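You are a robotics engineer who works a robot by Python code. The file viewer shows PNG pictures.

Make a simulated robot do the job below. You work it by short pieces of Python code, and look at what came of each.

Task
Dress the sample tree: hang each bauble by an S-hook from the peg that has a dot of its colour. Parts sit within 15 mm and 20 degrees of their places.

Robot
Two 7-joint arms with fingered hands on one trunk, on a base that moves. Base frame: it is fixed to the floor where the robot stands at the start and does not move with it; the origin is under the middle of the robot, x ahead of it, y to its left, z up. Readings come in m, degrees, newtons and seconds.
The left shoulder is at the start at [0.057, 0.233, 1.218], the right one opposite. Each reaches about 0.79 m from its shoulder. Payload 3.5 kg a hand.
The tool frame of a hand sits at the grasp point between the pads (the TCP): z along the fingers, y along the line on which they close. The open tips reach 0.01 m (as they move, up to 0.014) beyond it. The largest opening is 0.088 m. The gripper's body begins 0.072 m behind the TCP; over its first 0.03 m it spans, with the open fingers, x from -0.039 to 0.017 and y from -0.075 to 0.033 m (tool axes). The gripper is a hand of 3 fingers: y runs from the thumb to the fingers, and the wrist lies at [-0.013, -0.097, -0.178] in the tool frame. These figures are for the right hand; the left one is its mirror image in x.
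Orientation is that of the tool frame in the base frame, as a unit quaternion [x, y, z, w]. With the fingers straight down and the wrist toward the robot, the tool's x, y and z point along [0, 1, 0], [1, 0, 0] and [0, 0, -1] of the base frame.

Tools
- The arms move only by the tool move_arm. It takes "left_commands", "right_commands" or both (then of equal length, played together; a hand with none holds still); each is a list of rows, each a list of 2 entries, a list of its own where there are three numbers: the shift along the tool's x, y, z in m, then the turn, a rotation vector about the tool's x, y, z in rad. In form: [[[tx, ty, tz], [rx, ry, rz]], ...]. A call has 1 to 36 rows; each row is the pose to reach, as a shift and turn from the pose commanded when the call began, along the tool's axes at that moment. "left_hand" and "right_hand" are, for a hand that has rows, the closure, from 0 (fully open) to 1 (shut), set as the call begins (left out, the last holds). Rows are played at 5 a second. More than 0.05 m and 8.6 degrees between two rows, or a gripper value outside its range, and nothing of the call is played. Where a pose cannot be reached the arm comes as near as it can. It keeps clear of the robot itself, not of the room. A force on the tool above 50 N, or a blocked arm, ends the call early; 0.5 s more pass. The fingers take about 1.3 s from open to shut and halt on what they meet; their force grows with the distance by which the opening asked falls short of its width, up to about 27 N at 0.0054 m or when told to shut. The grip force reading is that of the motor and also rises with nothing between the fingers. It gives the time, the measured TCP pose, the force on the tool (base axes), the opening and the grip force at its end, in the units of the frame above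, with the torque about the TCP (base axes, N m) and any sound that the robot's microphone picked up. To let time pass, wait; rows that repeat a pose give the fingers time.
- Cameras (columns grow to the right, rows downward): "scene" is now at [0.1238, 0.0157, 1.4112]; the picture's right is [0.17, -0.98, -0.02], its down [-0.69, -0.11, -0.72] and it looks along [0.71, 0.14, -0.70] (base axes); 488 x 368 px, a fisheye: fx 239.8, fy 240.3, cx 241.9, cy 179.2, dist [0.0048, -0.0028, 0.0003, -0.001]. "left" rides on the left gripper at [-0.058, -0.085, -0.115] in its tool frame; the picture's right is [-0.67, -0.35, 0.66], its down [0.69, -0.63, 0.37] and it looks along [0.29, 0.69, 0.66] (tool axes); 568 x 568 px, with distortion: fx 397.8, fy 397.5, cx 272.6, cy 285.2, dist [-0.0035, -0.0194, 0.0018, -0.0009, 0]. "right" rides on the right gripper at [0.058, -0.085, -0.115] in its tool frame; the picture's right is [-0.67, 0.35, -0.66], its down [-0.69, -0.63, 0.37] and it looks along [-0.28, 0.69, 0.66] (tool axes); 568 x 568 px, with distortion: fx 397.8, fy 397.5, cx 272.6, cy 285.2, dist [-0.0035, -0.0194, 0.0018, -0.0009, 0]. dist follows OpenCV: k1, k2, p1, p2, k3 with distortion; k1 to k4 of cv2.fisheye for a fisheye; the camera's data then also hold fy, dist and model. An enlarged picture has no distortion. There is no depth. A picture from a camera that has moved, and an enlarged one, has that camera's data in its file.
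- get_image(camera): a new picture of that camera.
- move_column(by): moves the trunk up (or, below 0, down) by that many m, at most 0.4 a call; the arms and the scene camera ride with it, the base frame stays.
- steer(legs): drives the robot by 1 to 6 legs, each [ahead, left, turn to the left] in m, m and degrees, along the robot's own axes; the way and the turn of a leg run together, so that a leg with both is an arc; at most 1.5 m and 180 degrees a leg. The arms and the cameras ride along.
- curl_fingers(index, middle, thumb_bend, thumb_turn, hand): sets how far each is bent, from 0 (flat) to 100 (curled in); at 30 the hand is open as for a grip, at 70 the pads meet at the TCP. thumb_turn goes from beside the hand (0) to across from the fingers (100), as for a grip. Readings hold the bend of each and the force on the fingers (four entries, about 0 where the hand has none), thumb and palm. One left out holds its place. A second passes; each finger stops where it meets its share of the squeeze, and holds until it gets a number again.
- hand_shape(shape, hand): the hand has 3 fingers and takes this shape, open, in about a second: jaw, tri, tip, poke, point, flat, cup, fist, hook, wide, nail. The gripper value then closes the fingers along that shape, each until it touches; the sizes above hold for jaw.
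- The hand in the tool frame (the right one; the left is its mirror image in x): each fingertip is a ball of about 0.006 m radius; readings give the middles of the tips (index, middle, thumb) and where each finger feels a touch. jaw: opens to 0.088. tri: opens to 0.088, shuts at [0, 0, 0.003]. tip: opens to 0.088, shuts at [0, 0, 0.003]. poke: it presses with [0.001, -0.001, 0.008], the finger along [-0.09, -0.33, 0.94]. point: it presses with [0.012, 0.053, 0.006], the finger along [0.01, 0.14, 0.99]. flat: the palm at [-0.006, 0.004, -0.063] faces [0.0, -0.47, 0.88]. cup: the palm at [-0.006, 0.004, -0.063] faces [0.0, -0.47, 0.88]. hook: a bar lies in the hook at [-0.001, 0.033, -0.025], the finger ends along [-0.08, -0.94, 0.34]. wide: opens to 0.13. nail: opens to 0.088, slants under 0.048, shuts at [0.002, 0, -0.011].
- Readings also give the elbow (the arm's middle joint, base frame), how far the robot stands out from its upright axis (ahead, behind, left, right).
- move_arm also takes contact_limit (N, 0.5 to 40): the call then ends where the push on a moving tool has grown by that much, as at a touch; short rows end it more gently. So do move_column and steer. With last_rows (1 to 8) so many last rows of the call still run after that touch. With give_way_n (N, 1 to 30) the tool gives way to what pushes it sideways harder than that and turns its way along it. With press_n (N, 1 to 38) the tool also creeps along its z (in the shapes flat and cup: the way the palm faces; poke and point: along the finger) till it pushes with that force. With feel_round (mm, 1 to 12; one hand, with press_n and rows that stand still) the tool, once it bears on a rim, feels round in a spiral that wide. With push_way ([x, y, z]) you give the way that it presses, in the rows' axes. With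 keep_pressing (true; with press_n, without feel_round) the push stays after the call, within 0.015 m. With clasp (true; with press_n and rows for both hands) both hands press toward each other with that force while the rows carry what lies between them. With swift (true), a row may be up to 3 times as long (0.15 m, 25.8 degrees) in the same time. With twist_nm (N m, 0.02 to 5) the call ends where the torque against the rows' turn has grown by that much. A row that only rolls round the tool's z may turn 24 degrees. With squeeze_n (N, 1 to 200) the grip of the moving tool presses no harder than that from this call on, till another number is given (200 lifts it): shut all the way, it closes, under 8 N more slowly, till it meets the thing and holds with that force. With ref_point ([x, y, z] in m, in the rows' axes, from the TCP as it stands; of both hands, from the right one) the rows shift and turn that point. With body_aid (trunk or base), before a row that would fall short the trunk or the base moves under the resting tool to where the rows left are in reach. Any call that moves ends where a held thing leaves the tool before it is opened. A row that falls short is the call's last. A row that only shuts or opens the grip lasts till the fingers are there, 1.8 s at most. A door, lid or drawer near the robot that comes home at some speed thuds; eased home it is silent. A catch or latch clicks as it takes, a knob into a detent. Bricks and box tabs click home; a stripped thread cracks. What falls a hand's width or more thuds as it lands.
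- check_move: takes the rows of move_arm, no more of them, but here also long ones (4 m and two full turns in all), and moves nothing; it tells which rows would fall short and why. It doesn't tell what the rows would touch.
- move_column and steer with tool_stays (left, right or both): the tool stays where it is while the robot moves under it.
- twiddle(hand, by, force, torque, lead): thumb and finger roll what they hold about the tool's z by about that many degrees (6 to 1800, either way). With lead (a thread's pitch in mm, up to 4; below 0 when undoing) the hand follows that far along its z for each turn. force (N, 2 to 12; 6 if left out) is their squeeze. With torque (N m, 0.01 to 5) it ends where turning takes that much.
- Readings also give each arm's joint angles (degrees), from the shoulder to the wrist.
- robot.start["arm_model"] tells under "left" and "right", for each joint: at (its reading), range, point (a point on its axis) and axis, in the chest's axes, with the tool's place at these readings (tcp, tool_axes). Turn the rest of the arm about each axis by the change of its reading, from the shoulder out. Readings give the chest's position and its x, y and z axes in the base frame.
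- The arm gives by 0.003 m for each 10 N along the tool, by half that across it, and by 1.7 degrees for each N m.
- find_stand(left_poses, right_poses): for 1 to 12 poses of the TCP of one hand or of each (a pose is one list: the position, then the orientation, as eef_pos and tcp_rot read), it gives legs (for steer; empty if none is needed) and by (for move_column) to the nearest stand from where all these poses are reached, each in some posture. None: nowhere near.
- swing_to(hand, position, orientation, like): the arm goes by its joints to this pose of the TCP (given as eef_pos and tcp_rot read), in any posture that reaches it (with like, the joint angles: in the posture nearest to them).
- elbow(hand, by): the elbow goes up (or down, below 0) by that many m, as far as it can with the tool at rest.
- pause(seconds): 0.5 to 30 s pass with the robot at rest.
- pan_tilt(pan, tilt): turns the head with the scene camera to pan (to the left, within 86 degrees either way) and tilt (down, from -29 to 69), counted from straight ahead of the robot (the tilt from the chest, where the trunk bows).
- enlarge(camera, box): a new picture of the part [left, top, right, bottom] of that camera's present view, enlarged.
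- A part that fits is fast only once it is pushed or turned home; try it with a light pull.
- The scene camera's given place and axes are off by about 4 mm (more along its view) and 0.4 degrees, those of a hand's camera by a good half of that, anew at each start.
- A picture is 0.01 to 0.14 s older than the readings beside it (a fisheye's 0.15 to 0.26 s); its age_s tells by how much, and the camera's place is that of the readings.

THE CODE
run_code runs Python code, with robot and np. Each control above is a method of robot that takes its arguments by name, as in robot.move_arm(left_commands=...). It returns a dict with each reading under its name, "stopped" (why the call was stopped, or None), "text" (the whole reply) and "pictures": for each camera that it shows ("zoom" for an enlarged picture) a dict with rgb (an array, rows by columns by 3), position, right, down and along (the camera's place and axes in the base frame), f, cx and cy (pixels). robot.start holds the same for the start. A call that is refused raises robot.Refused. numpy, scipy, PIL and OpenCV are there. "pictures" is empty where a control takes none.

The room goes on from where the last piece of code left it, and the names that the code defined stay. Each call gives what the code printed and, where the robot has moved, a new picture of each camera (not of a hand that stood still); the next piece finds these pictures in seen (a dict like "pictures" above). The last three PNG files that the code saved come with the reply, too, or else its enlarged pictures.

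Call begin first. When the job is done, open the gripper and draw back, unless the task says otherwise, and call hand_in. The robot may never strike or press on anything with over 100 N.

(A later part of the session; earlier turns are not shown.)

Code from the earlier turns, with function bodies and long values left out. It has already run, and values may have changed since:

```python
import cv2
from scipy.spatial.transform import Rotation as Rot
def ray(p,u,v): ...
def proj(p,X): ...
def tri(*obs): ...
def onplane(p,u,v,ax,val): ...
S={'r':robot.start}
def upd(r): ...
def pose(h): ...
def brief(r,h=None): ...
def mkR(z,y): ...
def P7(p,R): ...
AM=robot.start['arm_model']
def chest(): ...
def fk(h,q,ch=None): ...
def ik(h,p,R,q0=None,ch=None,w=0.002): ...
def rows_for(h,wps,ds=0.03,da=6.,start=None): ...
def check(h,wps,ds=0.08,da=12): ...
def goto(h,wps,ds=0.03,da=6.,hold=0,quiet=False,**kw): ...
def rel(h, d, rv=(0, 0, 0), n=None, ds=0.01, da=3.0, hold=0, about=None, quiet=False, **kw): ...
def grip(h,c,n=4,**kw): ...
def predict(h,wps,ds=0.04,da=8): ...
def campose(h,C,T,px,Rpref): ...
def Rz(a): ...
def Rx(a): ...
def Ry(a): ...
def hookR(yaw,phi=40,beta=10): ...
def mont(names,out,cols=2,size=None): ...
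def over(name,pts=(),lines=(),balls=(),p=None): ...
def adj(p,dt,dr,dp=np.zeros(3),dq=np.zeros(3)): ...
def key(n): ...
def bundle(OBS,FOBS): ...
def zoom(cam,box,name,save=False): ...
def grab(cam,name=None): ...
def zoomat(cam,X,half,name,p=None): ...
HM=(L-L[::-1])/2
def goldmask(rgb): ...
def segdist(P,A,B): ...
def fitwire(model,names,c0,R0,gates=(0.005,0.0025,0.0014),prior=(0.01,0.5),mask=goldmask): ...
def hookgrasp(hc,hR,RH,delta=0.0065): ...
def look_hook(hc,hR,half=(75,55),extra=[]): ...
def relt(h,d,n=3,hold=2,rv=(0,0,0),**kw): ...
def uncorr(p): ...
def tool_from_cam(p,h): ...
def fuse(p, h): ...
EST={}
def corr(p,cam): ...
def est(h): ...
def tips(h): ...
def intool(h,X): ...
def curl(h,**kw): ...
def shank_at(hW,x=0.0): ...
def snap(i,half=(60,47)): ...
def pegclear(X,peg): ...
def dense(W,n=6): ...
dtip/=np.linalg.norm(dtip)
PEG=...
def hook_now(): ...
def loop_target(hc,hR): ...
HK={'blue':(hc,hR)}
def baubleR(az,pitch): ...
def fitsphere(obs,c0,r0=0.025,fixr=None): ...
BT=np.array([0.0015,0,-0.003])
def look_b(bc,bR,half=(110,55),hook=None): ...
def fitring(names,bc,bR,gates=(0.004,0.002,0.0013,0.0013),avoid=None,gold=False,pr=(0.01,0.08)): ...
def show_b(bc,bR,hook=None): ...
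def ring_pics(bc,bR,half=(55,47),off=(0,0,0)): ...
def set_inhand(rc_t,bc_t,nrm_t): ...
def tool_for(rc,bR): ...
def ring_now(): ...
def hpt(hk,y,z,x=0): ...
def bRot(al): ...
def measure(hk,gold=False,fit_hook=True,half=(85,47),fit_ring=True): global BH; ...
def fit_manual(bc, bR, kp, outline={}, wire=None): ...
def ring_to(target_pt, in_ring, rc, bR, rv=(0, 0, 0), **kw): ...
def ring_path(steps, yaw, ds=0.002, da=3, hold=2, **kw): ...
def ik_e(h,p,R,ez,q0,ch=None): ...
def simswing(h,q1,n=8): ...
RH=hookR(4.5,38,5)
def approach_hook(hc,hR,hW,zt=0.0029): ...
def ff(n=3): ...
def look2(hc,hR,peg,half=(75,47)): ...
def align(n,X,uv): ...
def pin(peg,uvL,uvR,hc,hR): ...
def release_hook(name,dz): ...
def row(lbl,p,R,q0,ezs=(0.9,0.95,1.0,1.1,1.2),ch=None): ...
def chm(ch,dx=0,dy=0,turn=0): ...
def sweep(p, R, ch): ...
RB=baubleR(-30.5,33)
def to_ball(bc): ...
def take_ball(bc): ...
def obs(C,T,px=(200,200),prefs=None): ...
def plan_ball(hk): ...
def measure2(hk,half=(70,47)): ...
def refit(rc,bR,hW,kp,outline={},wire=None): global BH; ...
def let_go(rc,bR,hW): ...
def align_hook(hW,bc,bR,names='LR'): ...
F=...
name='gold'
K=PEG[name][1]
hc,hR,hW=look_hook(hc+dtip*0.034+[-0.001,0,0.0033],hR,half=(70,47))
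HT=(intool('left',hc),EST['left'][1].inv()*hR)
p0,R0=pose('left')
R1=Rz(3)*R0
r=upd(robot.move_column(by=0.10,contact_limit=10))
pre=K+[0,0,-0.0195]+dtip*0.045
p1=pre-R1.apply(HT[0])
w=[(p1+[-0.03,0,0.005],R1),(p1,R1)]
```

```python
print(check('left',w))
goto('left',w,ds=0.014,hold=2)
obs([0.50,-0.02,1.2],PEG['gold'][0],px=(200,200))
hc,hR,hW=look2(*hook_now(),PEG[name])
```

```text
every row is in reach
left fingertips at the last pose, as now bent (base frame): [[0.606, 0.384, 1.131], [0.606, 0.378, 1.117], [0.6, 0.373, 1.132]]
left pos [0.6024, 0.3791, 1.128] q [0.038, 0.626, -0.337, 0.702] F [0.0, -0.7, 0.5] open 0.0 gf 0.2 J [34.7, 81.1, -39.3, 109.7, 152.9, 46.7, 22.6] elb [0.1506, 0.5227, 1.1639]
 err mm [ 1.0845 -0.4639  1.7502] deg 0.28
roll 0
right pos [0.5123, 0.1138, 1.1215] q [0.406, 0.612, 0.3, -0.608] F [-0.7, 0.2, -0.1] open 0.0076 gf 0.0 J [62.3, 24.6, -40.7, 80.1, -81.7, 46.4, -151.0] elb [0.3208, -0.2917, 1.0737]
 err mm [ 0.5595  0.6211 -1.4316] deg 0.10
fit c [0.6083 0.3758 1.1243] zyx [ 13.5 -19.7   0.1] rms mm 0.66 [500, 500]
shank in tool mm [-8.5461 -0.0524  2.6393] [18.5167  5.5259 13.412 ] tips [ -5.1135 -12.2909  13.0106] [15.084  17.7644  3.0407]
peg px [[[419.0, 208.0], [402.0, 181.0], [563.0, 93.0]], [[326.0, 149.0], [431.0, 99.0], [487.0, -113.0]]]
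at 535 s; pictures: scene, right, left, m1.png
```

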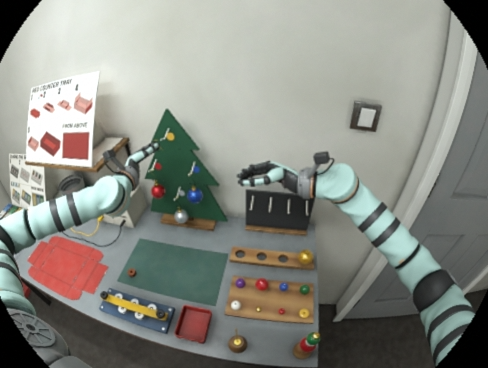

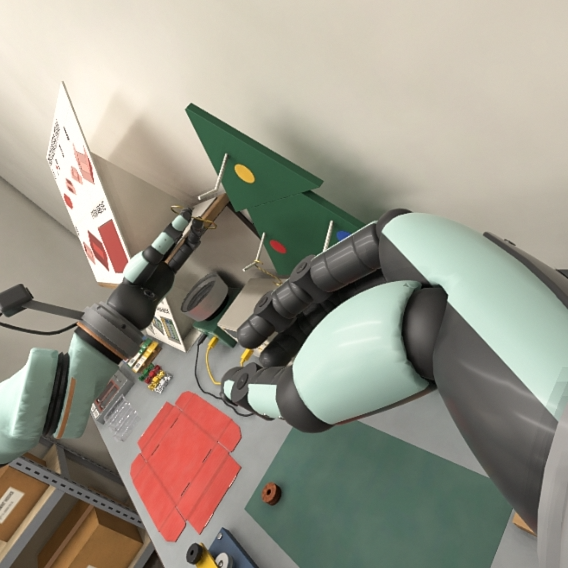

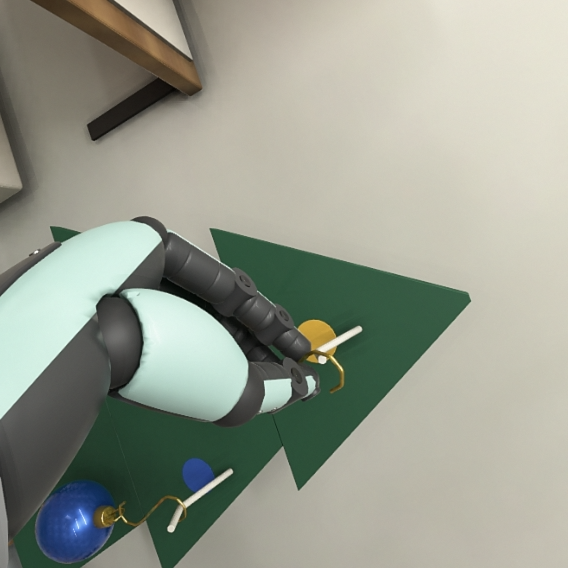

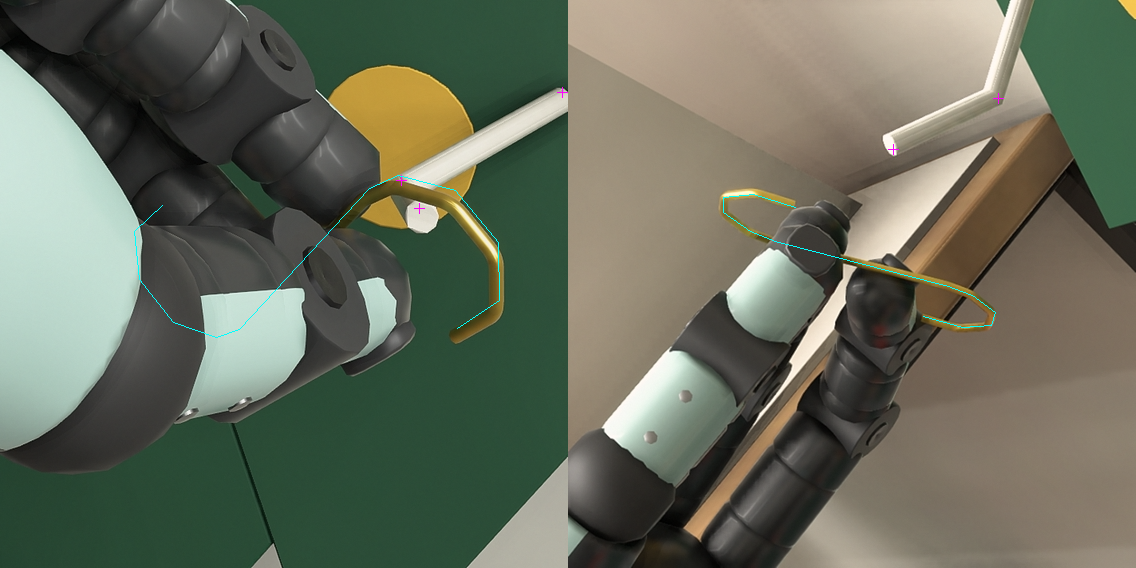

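```python
hc,hR,off=pin(PEG[name],(420,217),(321,144),hc,hR)
mont([over(n,lines=[hc+hR.apply(HM)],pts=PEG[name]) for n in 'LR'],'m1')
```

```text
shift [0.1671 0.9534 0.1728] [-0.1378 -0.1415 -1.1222]
fit c [0.608  0.3755 1.1238] zyx [ 13.8 -18.9  -1.2] rms mm 0.56 [500, 500]
off [24.9649  1.7716 -9.4372] perp [ 0.1441 -0.2545  0.3138]
at 535 s; pictures: m1.png
```

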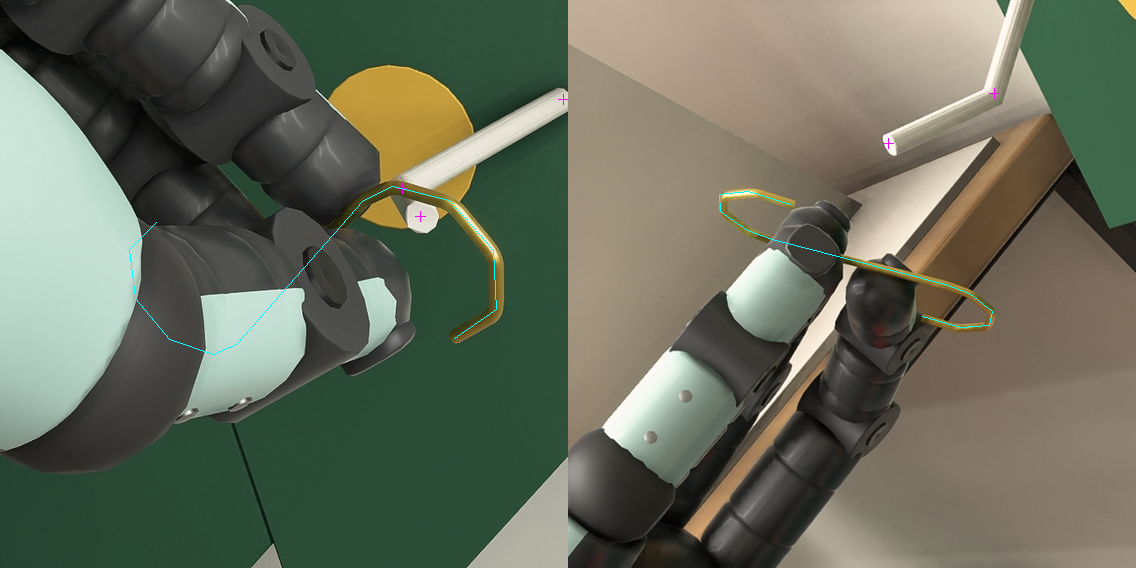

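```python
d=off+dtip*0.006
rel('left',d,n=6,hold=2)
hc,hR,hW=look2(hc+d,hR,PEG[name])
```

```text
left pos [0.6204, 0.3815, 1.1196] q [0.035, 0.626, -0.337, 0.703] F [-0.1, -0.5, -0.4] open 0.0 gf 0.1 J [37.2, 77.3, -40.5, 104.9, 153.0, 44.5, 21.6] elb [0.1603, 0.5155, 1.1538]
fit c [0.6275 0.3775 1.1169] zyx [ 13.3 -19.7   0.8] rms mm 0.64 [500, 500]
shank in tool mm [-8.4388 -0.6908  2.3549] [18.6459  5.1895 12.9097] tips [ -4.7881 -12.8878  12.7007] [14.9952 17.3864  2.5639]
peg px [[[425.0, 256.0], [403.0, 220.0], [579.0, 120.0]], [[214.0, 218.0], [319.0, 168.0], [376.0, -45.0]]]
at 538 s; pictures: scene, left, m1.png
```

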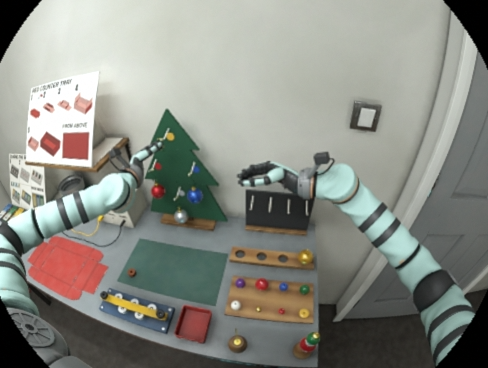

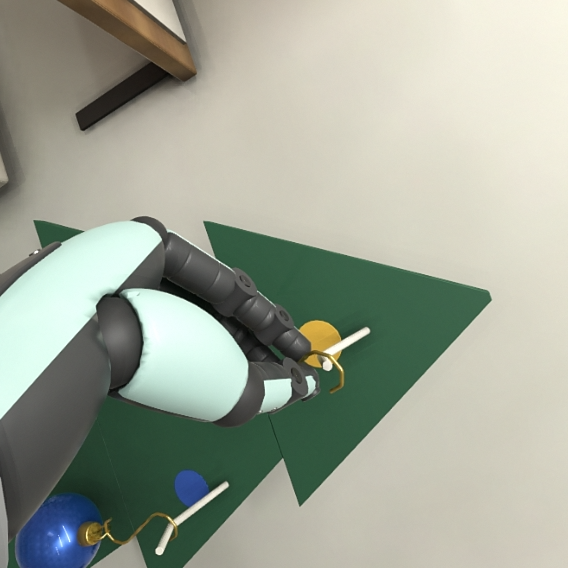

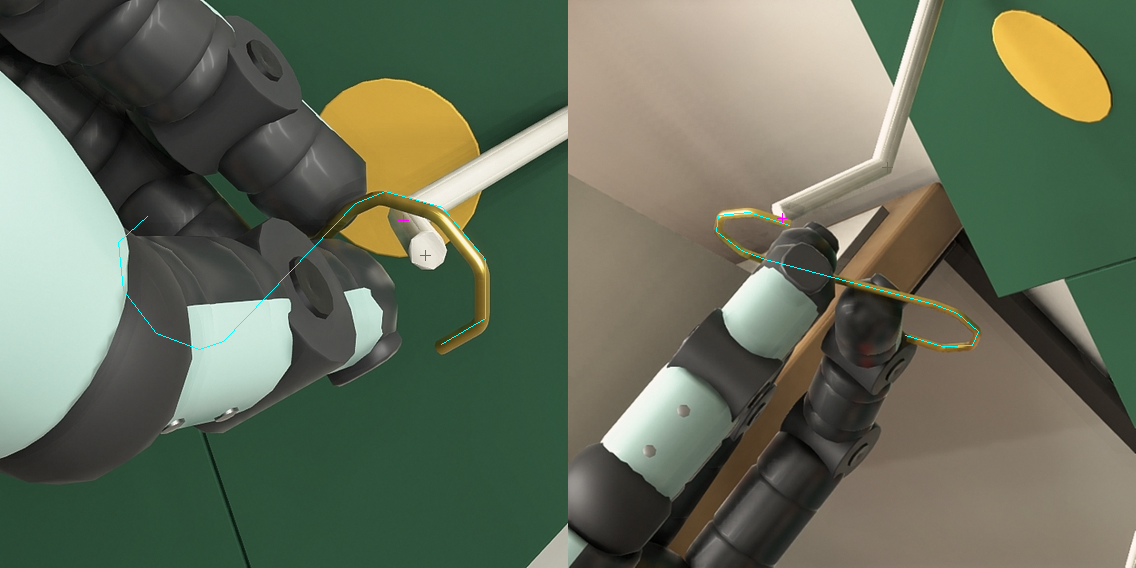

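```python
hc,hR,off=pin(PEG[name],(428,250),(211,212),hc,hR)
d=off+(PEG[name][1]-PEG[name][0])+[0,0,-0.0002]
print(d*1000)
perp=off-dtip*(off@dtip)
if np.linalg.norm(perp)<0.002:
    rel('left',d,n=10,hold=2)
    hc,hR,hW=look2(hc+d,hR,PEG[name])
```

```text
shift [-0.1993 -0.4721 -0.4211] [-0.417  -0.0416 -1.0557]
fit c [0.6267 0.3764 1.1164] zyx [ 12.2 -18.6  -1.2] rms mm 0.66 [500, 500]
off [ 6.2033  0.6724 -2.0335] perp [0.1249 0.1762 0.3544]
[ 26.7033   2.4724 -10.2335]
left pos [0.6472, 0.383, 1.1101] q [0.035, 0.626, -0.337, 0.703] F [0.2, 1.2, 0.7] open 0.0 gf 0.0 J [40.3, 72.5, -41.9, 97.6, 153.2, 40.7, 21.1] elb [0.1801, 0.505, 1.1377]
fit c [0.6542 0.3786 1.1075] zyx [ 11.7 -18.   -2.3] rms mm 0.67 [500, 500]
shank in tool mm [-10.1881  -0.3025   2.1316] [17.2328  3.3968 12.8076] tips [ -7.3486 -13.0696  12.0346] [14.3934 16.1639  2.9047]
peg px [[[467.0, 314.0], [435.0, 264.0], [637.0, 141.0]], [[84.0, 282.0], [189.0, 231.0], [246.0, 19.0]]]
at 540 s; pictures: scene, left, m1.png
```

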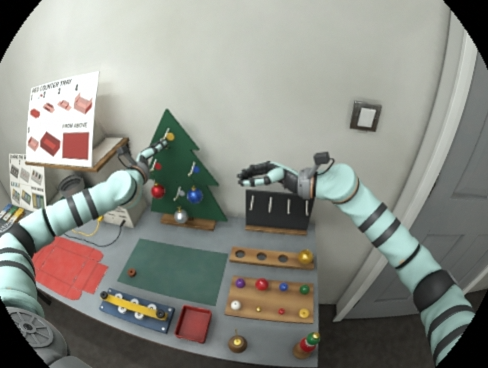

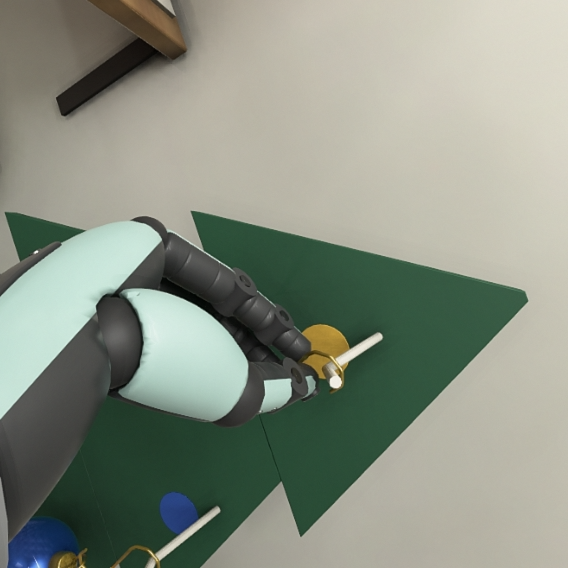

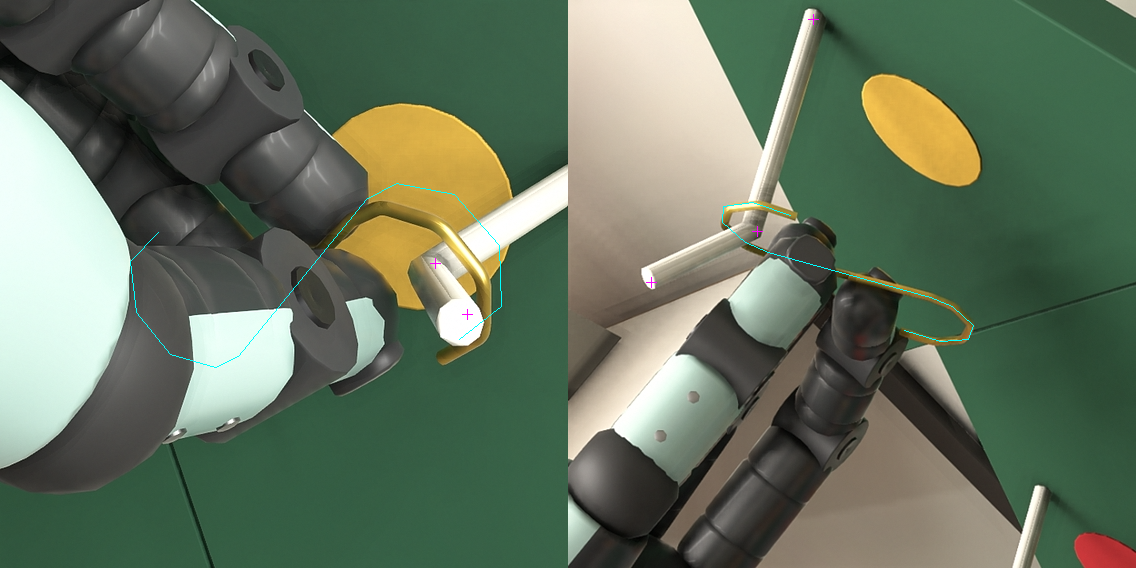

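```python
release_hook('gold',0.0028)
hc,hR=HK['gold'];hW=hc+hR.apply(HM)
mont([over(n,lines=[hW],pts=PEG[name]) for n in 'LR'],'m1')
print(HK)
```

```text
left pos [0.6476, 0.3824, 1.1064] q [0.035, 0.626, -0.337, 0.703] F [-0.9, 0.1, 0.0] open 0.0 gf 0.0 J [39.9, 72.3, -41.7, 97.5, 152.6, 40.5, 21.4] elb [0.181, 0.5041, 1.1326]
{'index': 68, 'middle': 68, 'thumb_bend': 67} open 0.0037 gf 0.1 ff [0.1, 0.0, 0.1, 0.0, 0.1, 0.1] tips [[-4.6, 8.5, 2.3], [10.6, 8.2, 3.6], [-1.1, -10.5, 1.8]] bend [69.0, 68.0, 66.0, 100.0]
{'index': 64, 'middle': 64, 'thumb_bend': 64} open 0.0098 gf 0.0 ff [0.1, 0.0, 0.0, 0.0, 0.0, 0.0] tips [[-5.2, 10.7, 2.2], [10.0, 11.4, 3.0], [0.1, -13.1, 2.2]] bend [66.0, 65.0, 63.0, 100.0]
left pos [0.6175, 0.4002, 1.0991] q [0.035, 0.626, -0.337, 0.703] F [0.0, -0.9, -0.1] open 0.0109 gf 0.0 J [32.6, 76.6, -38.0, 102.3, 149.1, 40.5, 26.2] elb [0.1484, 0.5165, 1.135]
fit c [0.6477 0.3785 1.1037] zyx [23.3  1.1 -2.3] rms mm 0.63 [500, 500]
shank in tool mm [-9.1115  9.1509 50.9496] [19.7942 10.1307 57.5122] tips [-7.0689 -0.3706 64.1518] [17.7515 19.6522 44.3101]
{'blue': (array([0.6522, 0.3102, 0.989 ]), Rotation.from_matrix(array([[ 0.964 , -0.2652, -0.0183],
                            [ 0.2647,  0.964 , -0.0264],
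                            [ 0.0247,  0.0206,  0.9995]]))), 'silver': (array([0.6465, 0.3777, 0.8829]), Rotation.from_matrix(array([[ 0.9872, -0.1596,  0.008 ],
                            [ 0.1598,  0.9863, -0.0405],
                            [-0.0014,  0.0413,  0.9991]]))), 'red': (array([0.6422, 0.4448, 0.9902]), Rotation.from_matrix(array([[ 0.9736, -0.2283, -0.0055],
                            [ 0.2282,  0.9734, -0.0215],
                            [ 0.0102,  0.0196,  0.9998]]))), 'gold': (array([0.6477, 0.3785, 1.1037]), Rotation.from_matrix(array([[ 0.9182, -0.3962,  0.001 ],
                            [ 0.3958,  0.9173,  0.045 ],
                            [-0.0188, -0.0409,  0.999 ]])))}
at 549 s; pictures: scene, left, m1.png
```

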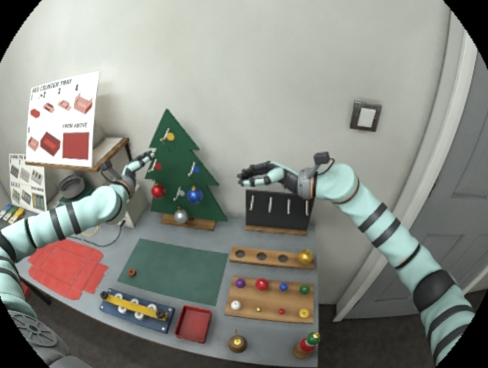

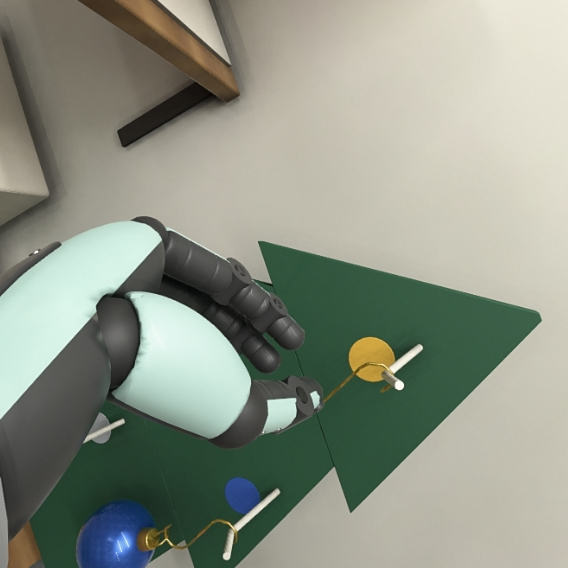

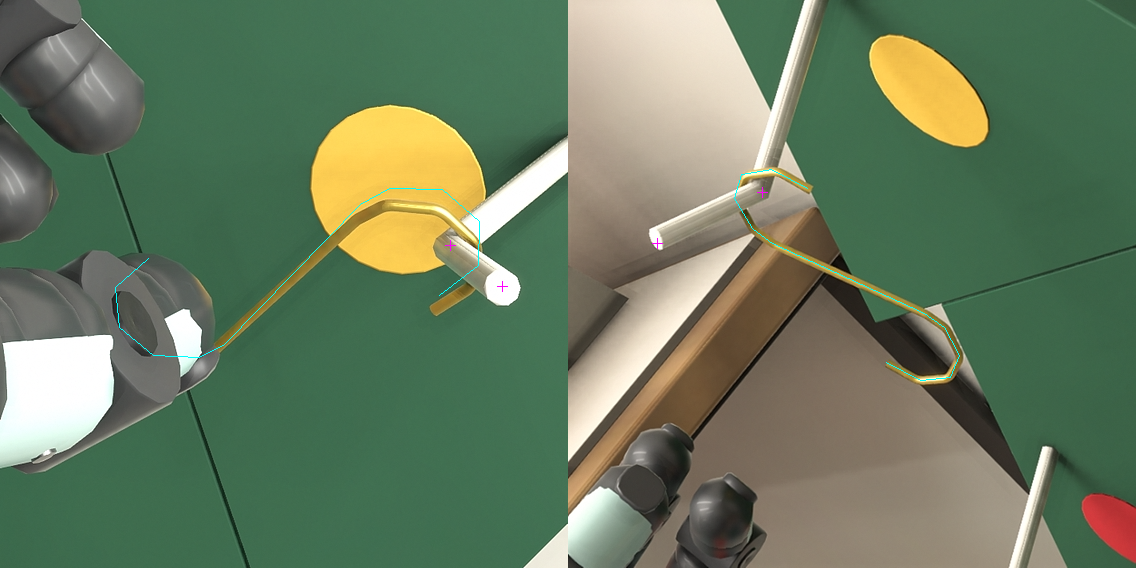

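```python
DOT={}
def dotmask(rgb):
    m=goldmask(rgb).astype(np.uint8)
    # remove big blobs (the dot) by opening
    k=cv2.getStructuringElement(cv2.MORPH_ELLIPSE,(41,41))
    big=cv2.morphologyEx(cv2.morphologyEx(m,cv2.MORPH_CLOSE,np.ones((5,5),np.uint8)),cv2.MORPH_OPEN,k)
    big=cv2.dilate(big,np.ones((9,9),np.uint8))
    return (m>0)&(big==0)
align('L',PEG['gold'][0],(503,290));align('R',PEG['gold'][0],(88,238))
hc,hR,hW=fitwire(HM,['L','R'],PEG[name][1]+[0,0,-0.0222],Rz(15),mask=dotmask)
mont([over(n,lines=[hW],pts=PEG[name]) for n in 'LR'],'m1')
```

```text
fit c [0.6471 0.378  1.1027] zyx [25.1 -1.   0.1] rms mm 0.44 [500, 500]
at 549 s; pictures: m1.png
```

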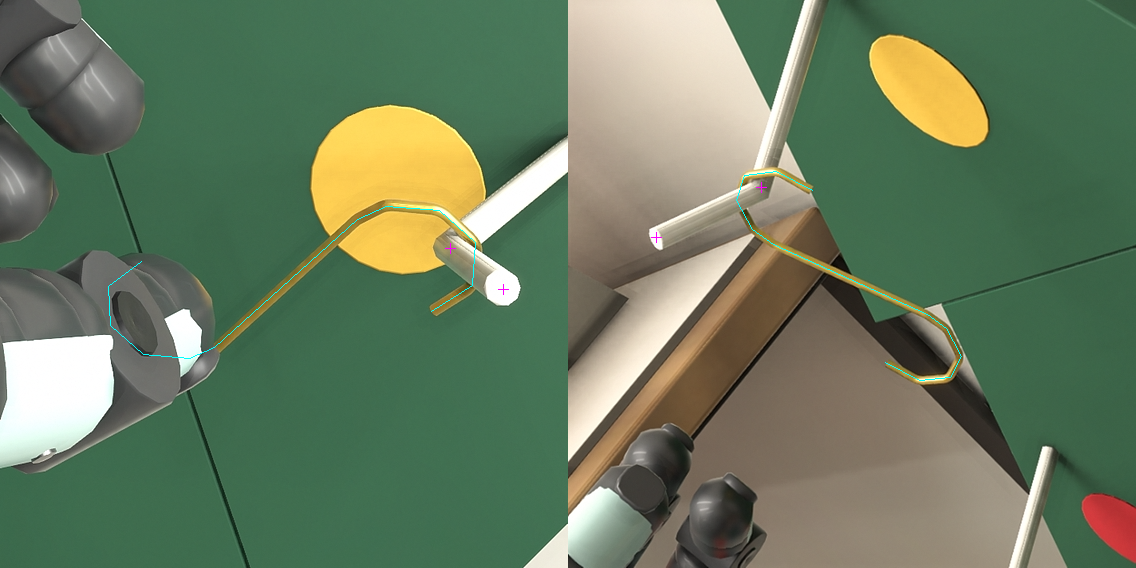

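```python
HK['gold']=(hc,hR)
pr,Rr=pose('right')
print(check('right',[(np.array([0.53,-0.05,1.13]),Rr),(np.array([0.555,-0.234,1.13]),Rr)]))
pl,Rl=pose('left');print(pl,Rl.as_matrix(),RB.as_matrix(),RH.as_matrix())
print(S['r']['chest_position'] if 'chest_position' in S['r'] else [k for k in S['r'].keys()])
```

```text
right hand would fall short: row 4, 5, 6 (row 4: joint 7 at its end (1 is at the shoulder); short by 0.008 m and 0.0 degrees; another posture of the arm reaches the last pose; with body_aid the robot looks for a place from which the rows are in reach)
right fingertips at the last pose, as now bent (base frame): [[0.563, -0.226, 1.133], [0.562, -0.228, 1.119], [0.545, -0.237, 1.131]]
[0.5964 0.3999 1.1   ] [[-0.01    0.5172  0.8558]
 [-0.4296  0.7706 -0.4707]
 [-0.903  -0.3724  0.2145]] [[-0.4693  0.5075  0.7226]
 [ 0.2764  0.8616 -0.4257]
 [-0.8387  0.     -0.5446]] [[-0.0349  0.5595  0.8281]
 [-0.4321  0.7387 -0.5173]
 [-0.9012 -0.3758  0.2159]]
['stopped', 'text', 'clock', 'left_eef_pos', 'left_tcp_rot', 'left_contact_force', 'left_mean force', 'left_moment', 'left_opening', 'left_gripper_force', 'left_shape', 'left_bend', 'left_finger forces', 'left_fingertips', 'left_joint angles', 'left_elbow', 'right_eef_pos', 'right_tcp_rot', 'right_contact_force', 'right_mean force', 'right_moment', 'right_opening', 'right_gripper_force', 'right_shape', 'right_bend', 'right_finger forces', 'right_fingertips', 'right_joint angles', 'right_elbow', 'trunk travel left (down, up)', 'robot x, y, heading', 'stands out', 'chest position', 'chest axes', 'head pan, tilt', 'pictures']
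at 549 s; pictures: scene
```

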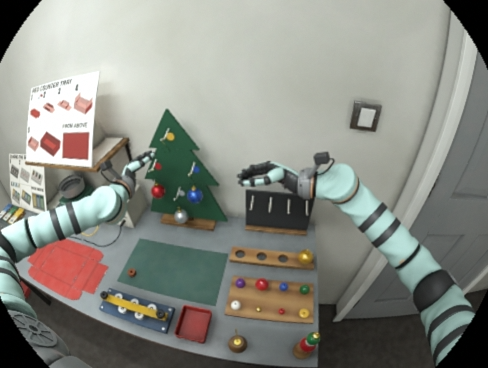

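```python
B0=np.array([0.5995,-0.068,0.7732])
obs([0.60,-0.35,1.14],B0+[0,0,0.1],px=(170,220))
wl=[(np.array([0.55,0.37,1.09]),Rl),(np.array([0.55,0.22,1.07]),RB)]
print(check('left',wl));predict('left',wl)
print(S['r']['chest position'],S['r']['trunk travel left (down, up)'])
```

```text
roll 15
right pos [0.5461, -0.265, 1.024] q [0.666, 0.34, 0.011, -0.664] F [-0.3, -0.3, 0.4] open 0.0076 gf 0.2 J [65.3, 58.1, -55.9, 51.0, -80.0, 105.5, -164.3] elb [0.2814, -0.4345, 1.1546]
 err mm [ 1.1891 -0.9887 -0.3059] deg 0.42
left hand would fall short: row 5, 6 (row 5: joint 5 at its end (1 is at the shoulder); short by 0.013 m and 4.0 degrees; another posture of the arm reaches the last pose; with body_aid the robot looks for a place from which the rows are in reach)
left fingertips at the last pose, as now bent (base frame): [[0.561, 0.23, 1.073], [0.554, 0.234, 1.06], [0.545, 0.21, 1.069]]
[ 26.  80. -36. 112. 144.  48.  27.] e0.00 elb [0.127 0.526 1.145] wr [0.371 0.388 1.081]
[ 22.  81. -35. 118. 142.  53.  26.] e0.00 elb [0.117 0.529 1.148] wr [0.348 0.374 1.077]
[ 27.  82. -40. 121. 148.  56.  15.] e0.00 elb [0.128 0.528 1.157] wr [0.347 0.356 1.088]
[ 33.  82. -44. 123. 154.  61.   3.] e0.00 elb [0.141 0.525 1.164] wr [0.348 0.336 1.1  ]
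[ 39.  81. -47. 125. 159.  66.  -9.] e0.00 elb [0.156 0.52  1.167] wr [0.35  0.315 1.112]
[ 50.  81. -58. 127. 162.  73. -16.] e0.00 elb [0.178 0.513 1.186] wr [0.352 0.293 1.124]
[ 117.   72. -138.  127.  162.   75.   15.] e0.08 elb [0.246 0.435 1.341] wr [0.356 0.269 1.135]
[ 39.  61. -33. 126. 162.  93. -63.] e0.02 elb [0.202 0.474 1.087] wr [0.361 0.243 1.146]
[ 46.  59. -40. 126. 161. 102. -70.] e0.00 elb [0.228 0.461 1.1  ] wr [0.366 0.216 1.156]
[-0.0009, 0.0005, 1.199] [-0.275, 0.18]
at 553 s; pictures: scene, right
```

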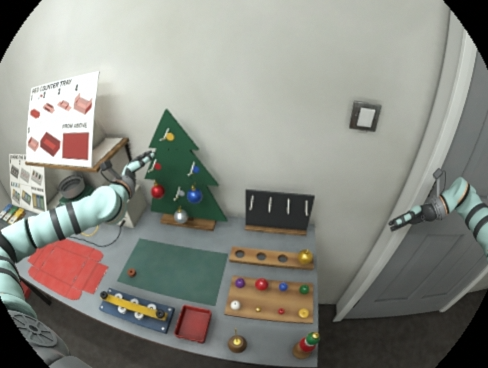

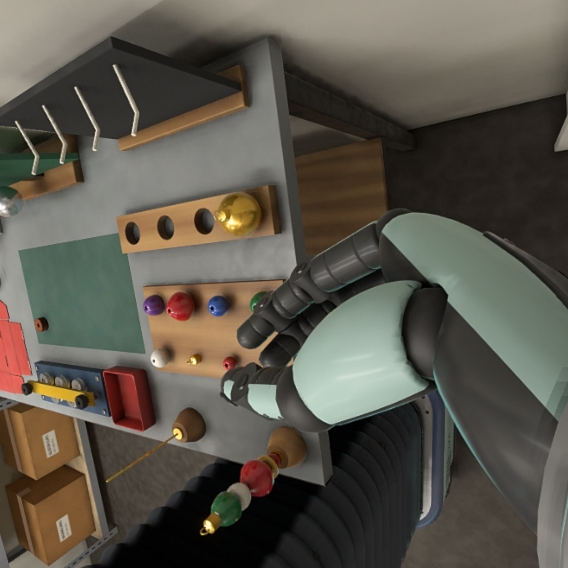

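```python
wl=[(np.array([0.55,0.37,1.09]),Rl),(np.array([0.56,0.2,1.07]),Rl)]
t=check('left',wl);print(t)
if t.startswith('every row'):
    goto('left',wl,ds=0.02,hold=1)
    r=upd(robot.move_column(by=-0.10,contact_limit=10));brief(r,'left');brief(r,'right');print(r['chest position'])
```

```text
every row is in reach
left fingertips at the last pose, as now bent (base frame): [[0.569, 0.212, 1.071], [0.569, 0.205, 1.058], [0.555, 0.191, 1.076]]
left pos [0.5594, 0.2006, 1.0711] q [0.035, 0.626, -0.336, 0.703] F [0.8, 0.1, -0.1] open 0.0109 gf 0.0 J [37.2, 53.9, -48.3, 121.1, 130.8, 81.7, -3.8] elb [0.2064, 0.4525, 1.0554]
 err mm [-0.6  0.6  1.1] deg 0.11
left pos [0.5609, 0.2019, 0.9712] q [0.035, 0.626, -0.336, 0.703] F [-0.4, 0.2, -0.2] open 0.0109 gf 0.1 J [30.3, 48.2, -33.4, 129.2, 129.8, 80.5, -16.9] elb [0.2007, 0.4416, 0.8942]
right pos [0.5466, -0.2647, 0.9234] q [0.666, 0.34, 0.011, -0.664] F [0.0, 0.2, 0.0] open 0.0076 gf 0.0 J [64.0, 67.9, -49.9, 67.3, -76.7, 99.2, -156.0] elb [0.2802, -0.4671, 1.0484]
[0.0371, -0.0002, 1.0951]
at 563 s; pictures: scene, right, left
```

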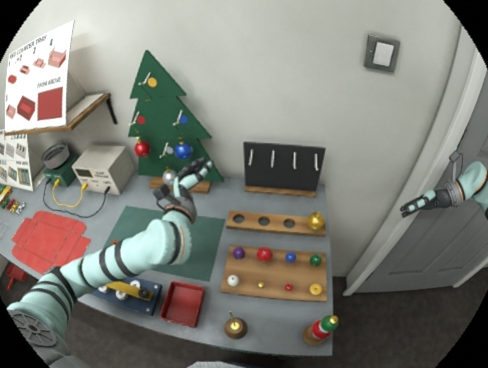

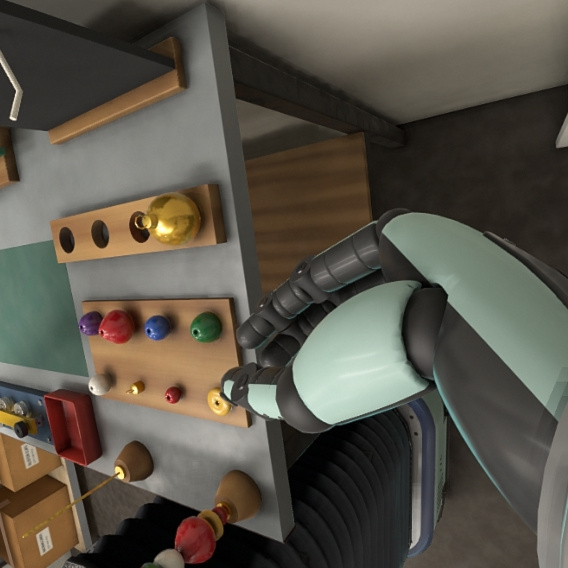

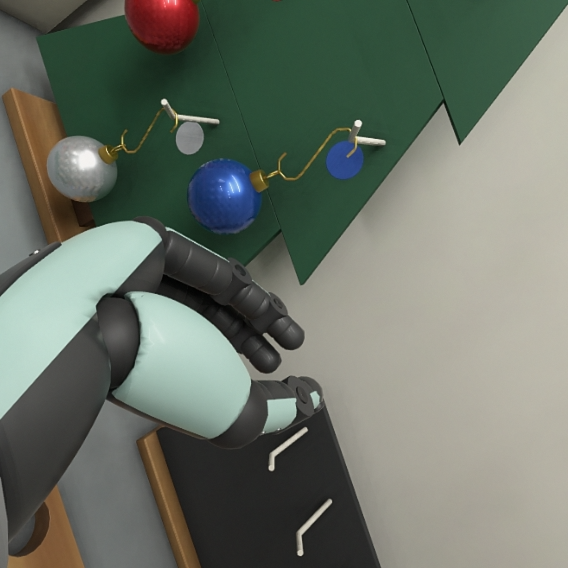

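```python
print(BT, AM['left']['range'])
def segseg(a,b,c,d):
    t=np.linspace(0,1,40)[:,None];P=a+(b-a)*t;Q=c+(d-c)*t
    return np.linalg.norm(P[:,None]-Q[None],axis=2).min()
SP=(np.array([0.286,0.081,0.735]),np.array([0.286,0.081,0.89]));TP=(np.array([0.302,-0.094,0.735]),np.array([0.302,-0.094,0.89]))
```

```text
[ 0.0015  0.     -0.003 ] [[-66.0, 170.0], [-23.0, 147.0], [-147.0, 147.0], [2.0, 144.0], [-164.0, 164.0], [-164.0, 164.0], [-172.0, 172.0]]
at 563 s; pictures: none, as the robot has not moved
```

```python
q0=np.array(S['r']['left_joint angles'],float)
for az,pt in [(-30.5,33),(-35,33),(-40,33),(-30.5,28)]:
    R=baubleR(az,pt)
    for nm,p in [('via',np.array([0.59,0.04,0.91])),('pre',B0-R.apply([0,0,0.035])+[0,0,0.04]),('grasp',B0-R.apply(BT)),('lift',B0-R.apply(BT)+[0,0,0.045])]:
        q=np.array([55,45,-45,90,150,60,-30.])
        out=[]
        for ez in (0.92,0.95,0.98,1.01):
            q,pts,e=ik_e('left',p,R,ez,q)
            out.append('ez%.2f J5 %.0f e%.2f sp %.3f tp %.3f'%(pts[3][2],q[4],e,segseg(pts[3],pts[5],*SP),segseg(pts[3],pts[5],*TP)))
        print(az,pt,nm,' | '.join(out))
print((RB*baubleR(-30.5,33).inv()).magnitude())
```

```text
-30.5 33 via ez0.92 J5 130 e0.00 sp 0.132 tp 0.198 | ez0.95 J5 135 e0.00 sp 0.143 tp 0.198 | ez0.98 J5 140 e0.00 sp 0.152 tp 0.198 | ez1.01 J5 146 e0.00 sp 0.158 tp 0.198
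-30.5 33 pre ez0.92 J5 129 e0.00 sp 0.084 tp 0.100 | ez0.95 J5 136 e0.00 sp 0.099 tp 0.100 | ez0.98 J5 144 e0.00 sp 0.112 tp 0.100 | ez1.01 J5 152 e0.00 sp 0.124 tp 0.100
-30.5 33 grasp ez0.92 J5 138 e0.00 sp 0.082 tp 0.118 | ez0.95 J5 147 e0.00 sp 0.097 tp 0.118 | ez0.98 J5 157 e0.00 sp 0.111 tp 0.119 | ez1.01 J5 168 e0.00 sp 0.123 tp 0.119
-30.5 33 lift ez0.92 J5 133 e0.00 sp 0.087 tp 0.119 | ez0.95 J5 142 e0.00 sp 0.105 tp 0.119 | ez0.98 J5 150 e0.00 sp 0.120 tp 0.119 | ez1.01 J5 159 e0.00 sp 0.134 tp 0.119
-35 33 via ez0.92 J5 135 e0.00 sp 0.137 tp 0.207 | ez0.95 J5 140 e0.00 sp 0.146 tp 0.207 | ez0.98 J5 145 e0.00 sp 0.153 tp 0.207 | ez1.01 J5 150 e0.00 sp 0.158 tp 0.207
-35 33 pre ez0.92 J5 133 e0.00 sp 0.087 tp 0.108 | ez0.95 J5 139 e0.00 sp 0.101 tp 0.108 | ez0.98 J5 146 e0.00 sp 0.112 tp 0.108 | ez1.01 J5 153 e0.00 sp 0.123 tp 0.108
-35 33 grasp ez0.92 J5 140 e0.00 sp 0.087 tp 0.122 | ez0.95 J5 148 e0.00 sp 0.100 tp 0.122 | ez0.98 J5 157 e0.00 sp 0.112 tp 0.122 | ez1.01 J5 166 e0.00 sp 0.123 tp 0.122
-35 33 lift ez0.92 J5 137 e0.00 sp 0.091 tp 0.123 | ez0.95 J5 144 e0.00 sp 0.108 tp 0.123 | ez0.98 J5 151 e0.00 sp 0.121 tp 0.123 | ez1.01 J5 159 e0.00 sp 0.133 tp 0.123
-40 33 via ez0.92 J5 142 e0.00 sp 0.142 tp 0.220 | ez0.95 J5 146 e0.00 sp 0.151 tp 0.220 | ez0.98 J5 150 e0.00 sp 0.156 tp 0.220 | ez1.01 J5 154 e0.00 sp 0.160 tp 0.220
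-40 33 pre ez0.92 J5 137 e0.00 sp 0.091 tp 0.121 | ez0.95 J5 143 e0.00 sp 0.103 tp 0.121 | ez0.98 J5 148 e0.00 sp 0.113 tp 0.121 | ez1.01 J5 154 e0.00 sp 0.122 tp 0.121
-40 33 grasp ez0.92 J5 143 e0.00 sp 0.093 tp 0.128 | ez0.95 J5 149 e0.00 sp 0.104 tp 0.128 | ez0.98 J5 157 e0.00 sp 0.114 tp 0.128 | ez1.01 J5 164 e0.00 sp 0.124 tp 0.128
-40 33 lift ez0.92 J5 140 e0.00 sp 0.096 tp 0.129 | ez0.95 J5 146 e0.00 sp 0.111 tp 0.129 | ez0.98 J5 153 e0.00 sp 0.123 tp 0.129 | ez1.01 J5 159 e0.00 sp 0.133 tp 0.129
-30.5 28 via ez0.92 J5 129 e0.00 sp 0.125 tp 0.190 | ez0.95 J5 133 e0.00 sp 0.134 tp 0.190 | ez0.98 J5 138 e0.00 sp 0.141 tp 0.190 | ez1.01 J5 143 e0.00 sp 0.146 tp 0.190
-30.5 28 pre ez0.92 J5 127 e0.00 sp 0.079 tp 0.092 | ez0.95 J5 134 e0.00 sp 0.092 tp 0.092 | ez0.98 J5 141 e0.00 sp 0.105 tp 0.092 | ez1.01 J5 149 e0.00 sp 0.115 tp 0.092
-30.5 28 grasp ez0.92 J5 136 e0.00 sp 0.080 tp 0.113 | ez0.95 J5 145 e0.00 sp 0.094 tp 0.113 | ez0.98 J5 154 e0.00 sp 0.106 tp 0.113 | ez1.01 J5 165 e0.00 sp 0.118 tp 0.113
-30.5 28 lift ez0.92 J5 131 e0.00 sp 0.085 tp 0.113 | ez0.95 J5 139 e0.00 sp 0.101 tp 0.113 | ez0.98 J5 147 e0.00 sp 0.115 tp 0.113 | ez1.01 J5 156 e0.00 sp 0.128 tp 0.113
0.0
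at 563 s; pictures: none, as the robot has not moved
```

```python
r=upd(robot.elbow(hand='left',by=0.11));brief(r,'left')
wl=[(np.array([0.59,0.04,0.91]),RB)]
t=check('left',wl);print(t);predict('left',wl)
if t.startswith('every row'):
    goto('left',wl,ds=0.02,da=4,hold=1)
```

```text
left pos [0.5592, 0.2006, 0.9709] q [0.035, 0.626, -0.336, 0.703] F [-0.3, -0.2, 0.3] open 0.0109 gf 0.1 J [51.5, 65.1, -60.6, 130.4, 126.8, 95.1, 1.0] elb [0.252, 0.4725, 0.9956]
every row is in reach
left fingertips at the last pose, as now bent (base frame): [[0.601, 0.049, 0.912], [0.594, 0.053, 0.9], [0.585, 0.029, 0.909]]
[ 55.  61. -63. 129. 130.  98.  -8.] e0.00 elb [0.272 0.456 0.994] wr [0.361 0.185 0.963]
[ 59.  58. -65. 128. 133. 102. -17.] e0.00 elb [0.291 0.44  0.995] wr [0.366 0.164 0.969]
[ 64.  54. -67. 126. 136. 106. -26.] e0.00 elb [0.31  0.421 0.997] wr [0.372 0.141 0.976]
[ 68.  50. -70. 123. 139. 111. -34.] e0.00 elb [0.328 0.399 1.002] wr [0.379 0.117 0.982]
[ 72.  46. -72. 119. 142. 115. -41.] e0.00 elb [0.346 0.375 1.009] wr [0.387 0.092 0.987]
[ 77.  42. -74. 115. 146. 118. -48.] e0.00 elb [0.362 0.348 1.017] wr [0.397 0.064 0.992]
[ 81.  37. -76. 110. 149. 121. -54.] e0.00 elb [0.375 0.32  1.026] wr [0.406 0.036 0.996]
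left pos [0.5904, 0.0408, 0.9094] q [0.232, 0.848, -0.126, 0.46] F [0.0, 0.0, 0.1] open 0.0109 gf 0.0 J [79.6, 37.3, -74.3, 110.7, 148.0, 121.7, -56.0] elb [0.3718, 0.3265, 1.0187]
 err mm [ 0.4  0.8 -0.6] deg 0.12
at 567 s; pictures: scene, left
```

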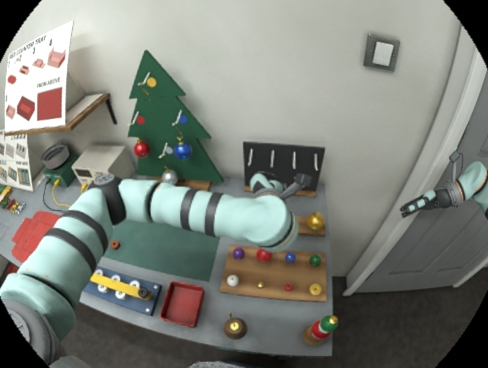

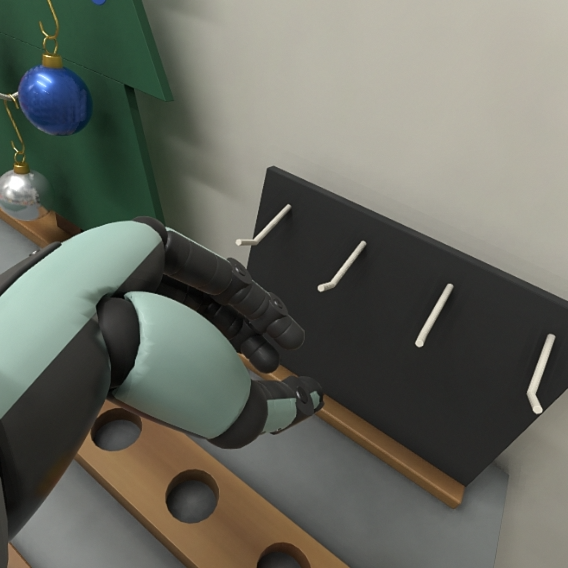

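```python
r=upd(robot.hand_shape(shape='jaw',hand='left'));grip('left',0.28,n=5)
def predict2(h,wps,ds=0.03,da=8):
    p0,R0=pose(h);q=np.array(S['r'][h+'_joint angles'],float)
    for row in rows_for(h,wps,ds,da):
        p=p0+R0.apply(row[0]);R=R0*Rot.from_rotvec(row[1]);q,e=ik(h,p,R,q)
        pts=fk(h,q)[2];print(p.round(3),np.round(q),'e%.2f'%e,'elb',np.round(pts[3],3),'wr',np.round(pts[5],3),'sp %.3f tp %.3f'%(segseg(pts[3],pts[5],*SP),segseg(pts[3],pts[5],*TP)))
pre=B0-RB.apply([0,0,0.028])+[0,0,0.045]
wl=[(np.array([0.59,-0.04,0.88]),RB),(pre,RB),(B0-RB.apply(BT),RB)]
print(check('left',wl));predict2('left',wl)
```

```text
left open 0.0631 gf 0.0 ff [0.1, 0.0, 0.0, 0.0, 0.0, 0.0] tips [[-0.0056, 0.0383, 0.0027], [0.0091, 0.0381, 0.0033], [-0.0001, -0.0378, 0.0024]] bend [41.0, 41.0, 42.0, 99.0] None
every row is in reach
left fingertips at the last pose, as now bent (base frame): [[0.626, -0.039, 0.776], [0.62, -0.035, 0.764], [0.585, -0.103, 0.772]]
[0.59  0.014 0.9  ] [ 80.  32. -76. 106. 147. 122. -55.] e0.00 elb [0.378 0.295 1.012] wr [0.407 0.01  0.986] sp 0.153 tp 0.176
[ 0.59  -0.013  0.89 ] [ 81.  27. -77. 101. 146. 122. -55.] e0.00 elb [0.381 0.268 1.006] wr [ 0.407 -0.017  0.976] sp 0.148 tp 0.156
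[ 0.59 -0.04  0.88] [ 81.  21. -77.  95. 145. 122. -54.] e0.00 elb [0.38  0.24  0.999] wr [ 0.406 -0.044  0.966] sp 0.142 tp 0.139
[ 0.585 -0.048  0.857] [ 79.  19. -79.  93. 144. 121. -52.] e0.00 elb [0.375 0.231 0.985] wr [ 0.401 -0.052  0.943] sp 0.126 tp 0.120
[ 0.579 -0.056  0.833] [ 77.  16. -80.  89. 142. 119. -50.] e0.00 elb [0.368 0.221 0.971] wr [ 0.396 -0.06   0.92 ] sp 0.111 tp 0.104
[ 0.587 -0.061  0.813] [ 75.  14. -80.  84. 142. 114. -47.] e0.00 elb [0.361 0.213 0.958] wr [ 0.403 -0.065  0.9  ] sp 0.103 tp 0.106
[ 0.595 -0.065  0.793] [ 73.  12. -80.  79. 143. 109. -45.] e0.00 elb [0.354 0.204 0.946] wr [ 0.411 -0.069  0.879] sp 0.096 tp 0.112
[ 0.602 -0.07   0.773] [ 71.   9. -79.  72. 143. 104. -42.] e0.00 elb [0.346 0.193 0.936] wr [ 0.419 -0.074  0.859] sp 0.090 tp 0.118
at 570 s; pictures: scene, left
```

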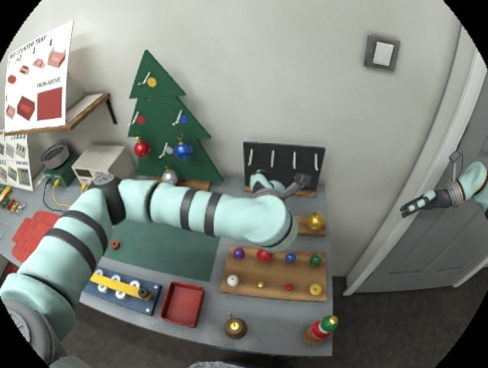

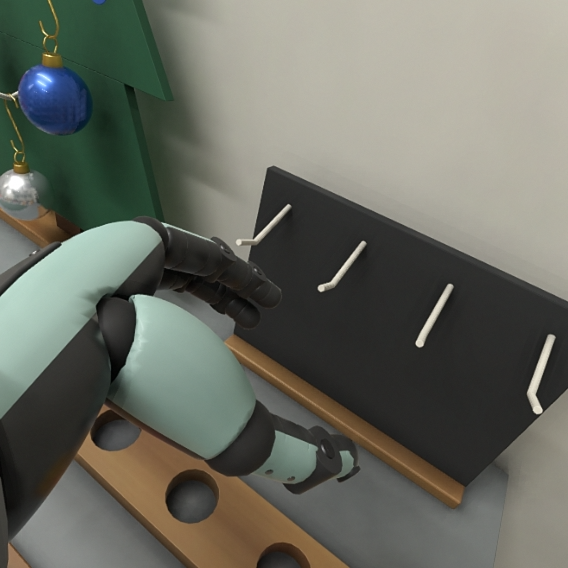

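```python
r=upd(robot.elbow(hand='left',by=0.035));brief(r,'left')
t=check('left',wl);print(t);predict2('left',wl)
if t.startswith('every row'):
    goto('left',wl[:1],ds=0.015,hold=1)
    goto('left',wl[1:2],ds=0.01,hold=2,contact_limit=4)
    look_b(B0,Rz(4.5),half=(100,47))
```

```text
left pos [0.5903, 0.0406, 0.9092] q [0.232, 0.848, -0.126, 0.46] F [0.7, 0.2, 0.0] open 0.0631 gf 0.1 J [86.2, 38.7, -82.0, 110.8, 154.4, 119.2, -47.5] elb [0.3824, 0.3231, 1.0549]
every row is in reach
left fingertips at the last pose, as now bent (base frame): [[0.626, -0.039, 0.776], [0.62, -0.035, 0.764], [0.585, -0.103, 0.772]]
[0.59  0.014 0.899] [ 86.  33. -83. 106. 154. 120. -47.] e0.00 elb [0.387 0.29  1.044] wr [0.407 0.01  0.986] sp 0.159 tp 0.176
[ 0.59  -0.013  0.89 ] [ 87.  28. -84. 101. 153. 120. -47.] e0.00 elb [0.389 0.263 1.036] wr [ 0.407 -0.017  0.976] sp 0.156 tp 0.156
[ 0.59 -0.04  0.88] [ 87.  22. -84.  95. 153. 120. -46.] e0.00 elb [0.389 0.236 1.028] wr [ 0.406 -0.044  0.966] sp 0.152 tp 0.139
[ 0.585 -0.048  0.857] [ 85.  20. -85.  93. 151. 119. -44.] e0.00 elb [0.385 0.226 1.013] wr [ 0.401 -0.052  0.943] sp 0.137 tp 0.120
[ 0.579 -0.056  0.833] [ 83.  17. -87.  89. 149. 118. -43.] e0.00 elb [0.379 0.216 0.998] wr [ 0.396 -0.06   0.92 ] sp 0.122 tp 0.104
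[ 0.587 -0.061  0.813] [ 80.  15. -87.  84. 149. 114. -41.] e0.00 elb [0.372 0.208 0.983] wr [ 0.403 -0.065  0.9  ] sp 0.114 tp 0.106
[ 0.595 -0.065  0.793] [ 78.  12. -86.  79. 149. 109. -39.] e0.00 elb [0.365 0.2   0.969] wr [ 0.411 -0.069  0.879] sp 0.107 tp 0.112
[ 0.602 -0.07   0.773] [ 76.  10. -86.  72. 149. 104. -36.] e0.00 elb [0.357 0.189 0.956] wr [ 0.419 -0.074  0.859] sp 0.099 tp 0.118
left pos [0.5905, -0.0399, 0.8805] q [0.231, 0.848, -0.126, 0.46] F [0.6, 0.1, 0.0] open 0.0631 gf 0.0 J [80.7, 21.5, -76.6, 96.1, 144.2, 123.0, -55.3] elb [0.3797, 0.2423, 0.9987]
 err mm [0.5 0.1 0.5] deg 0.07
left pos [0.5797, -0.0542, 0.8331] q [0.231, 0.848, -0.126, 0.46] F [-0.2, 0.0, 0.4] open 0.0631 gf 0.1 J [76.0, 16.4, -78.8, 90.3, 140.4, 120.0, -51.6] elb [0.3654, 0.2251, 0.9676]
 err mm [ 0.4334  1.8816 -0.3499] deg 0.07
at 575 s; pictures: scene, left, m1.png
```

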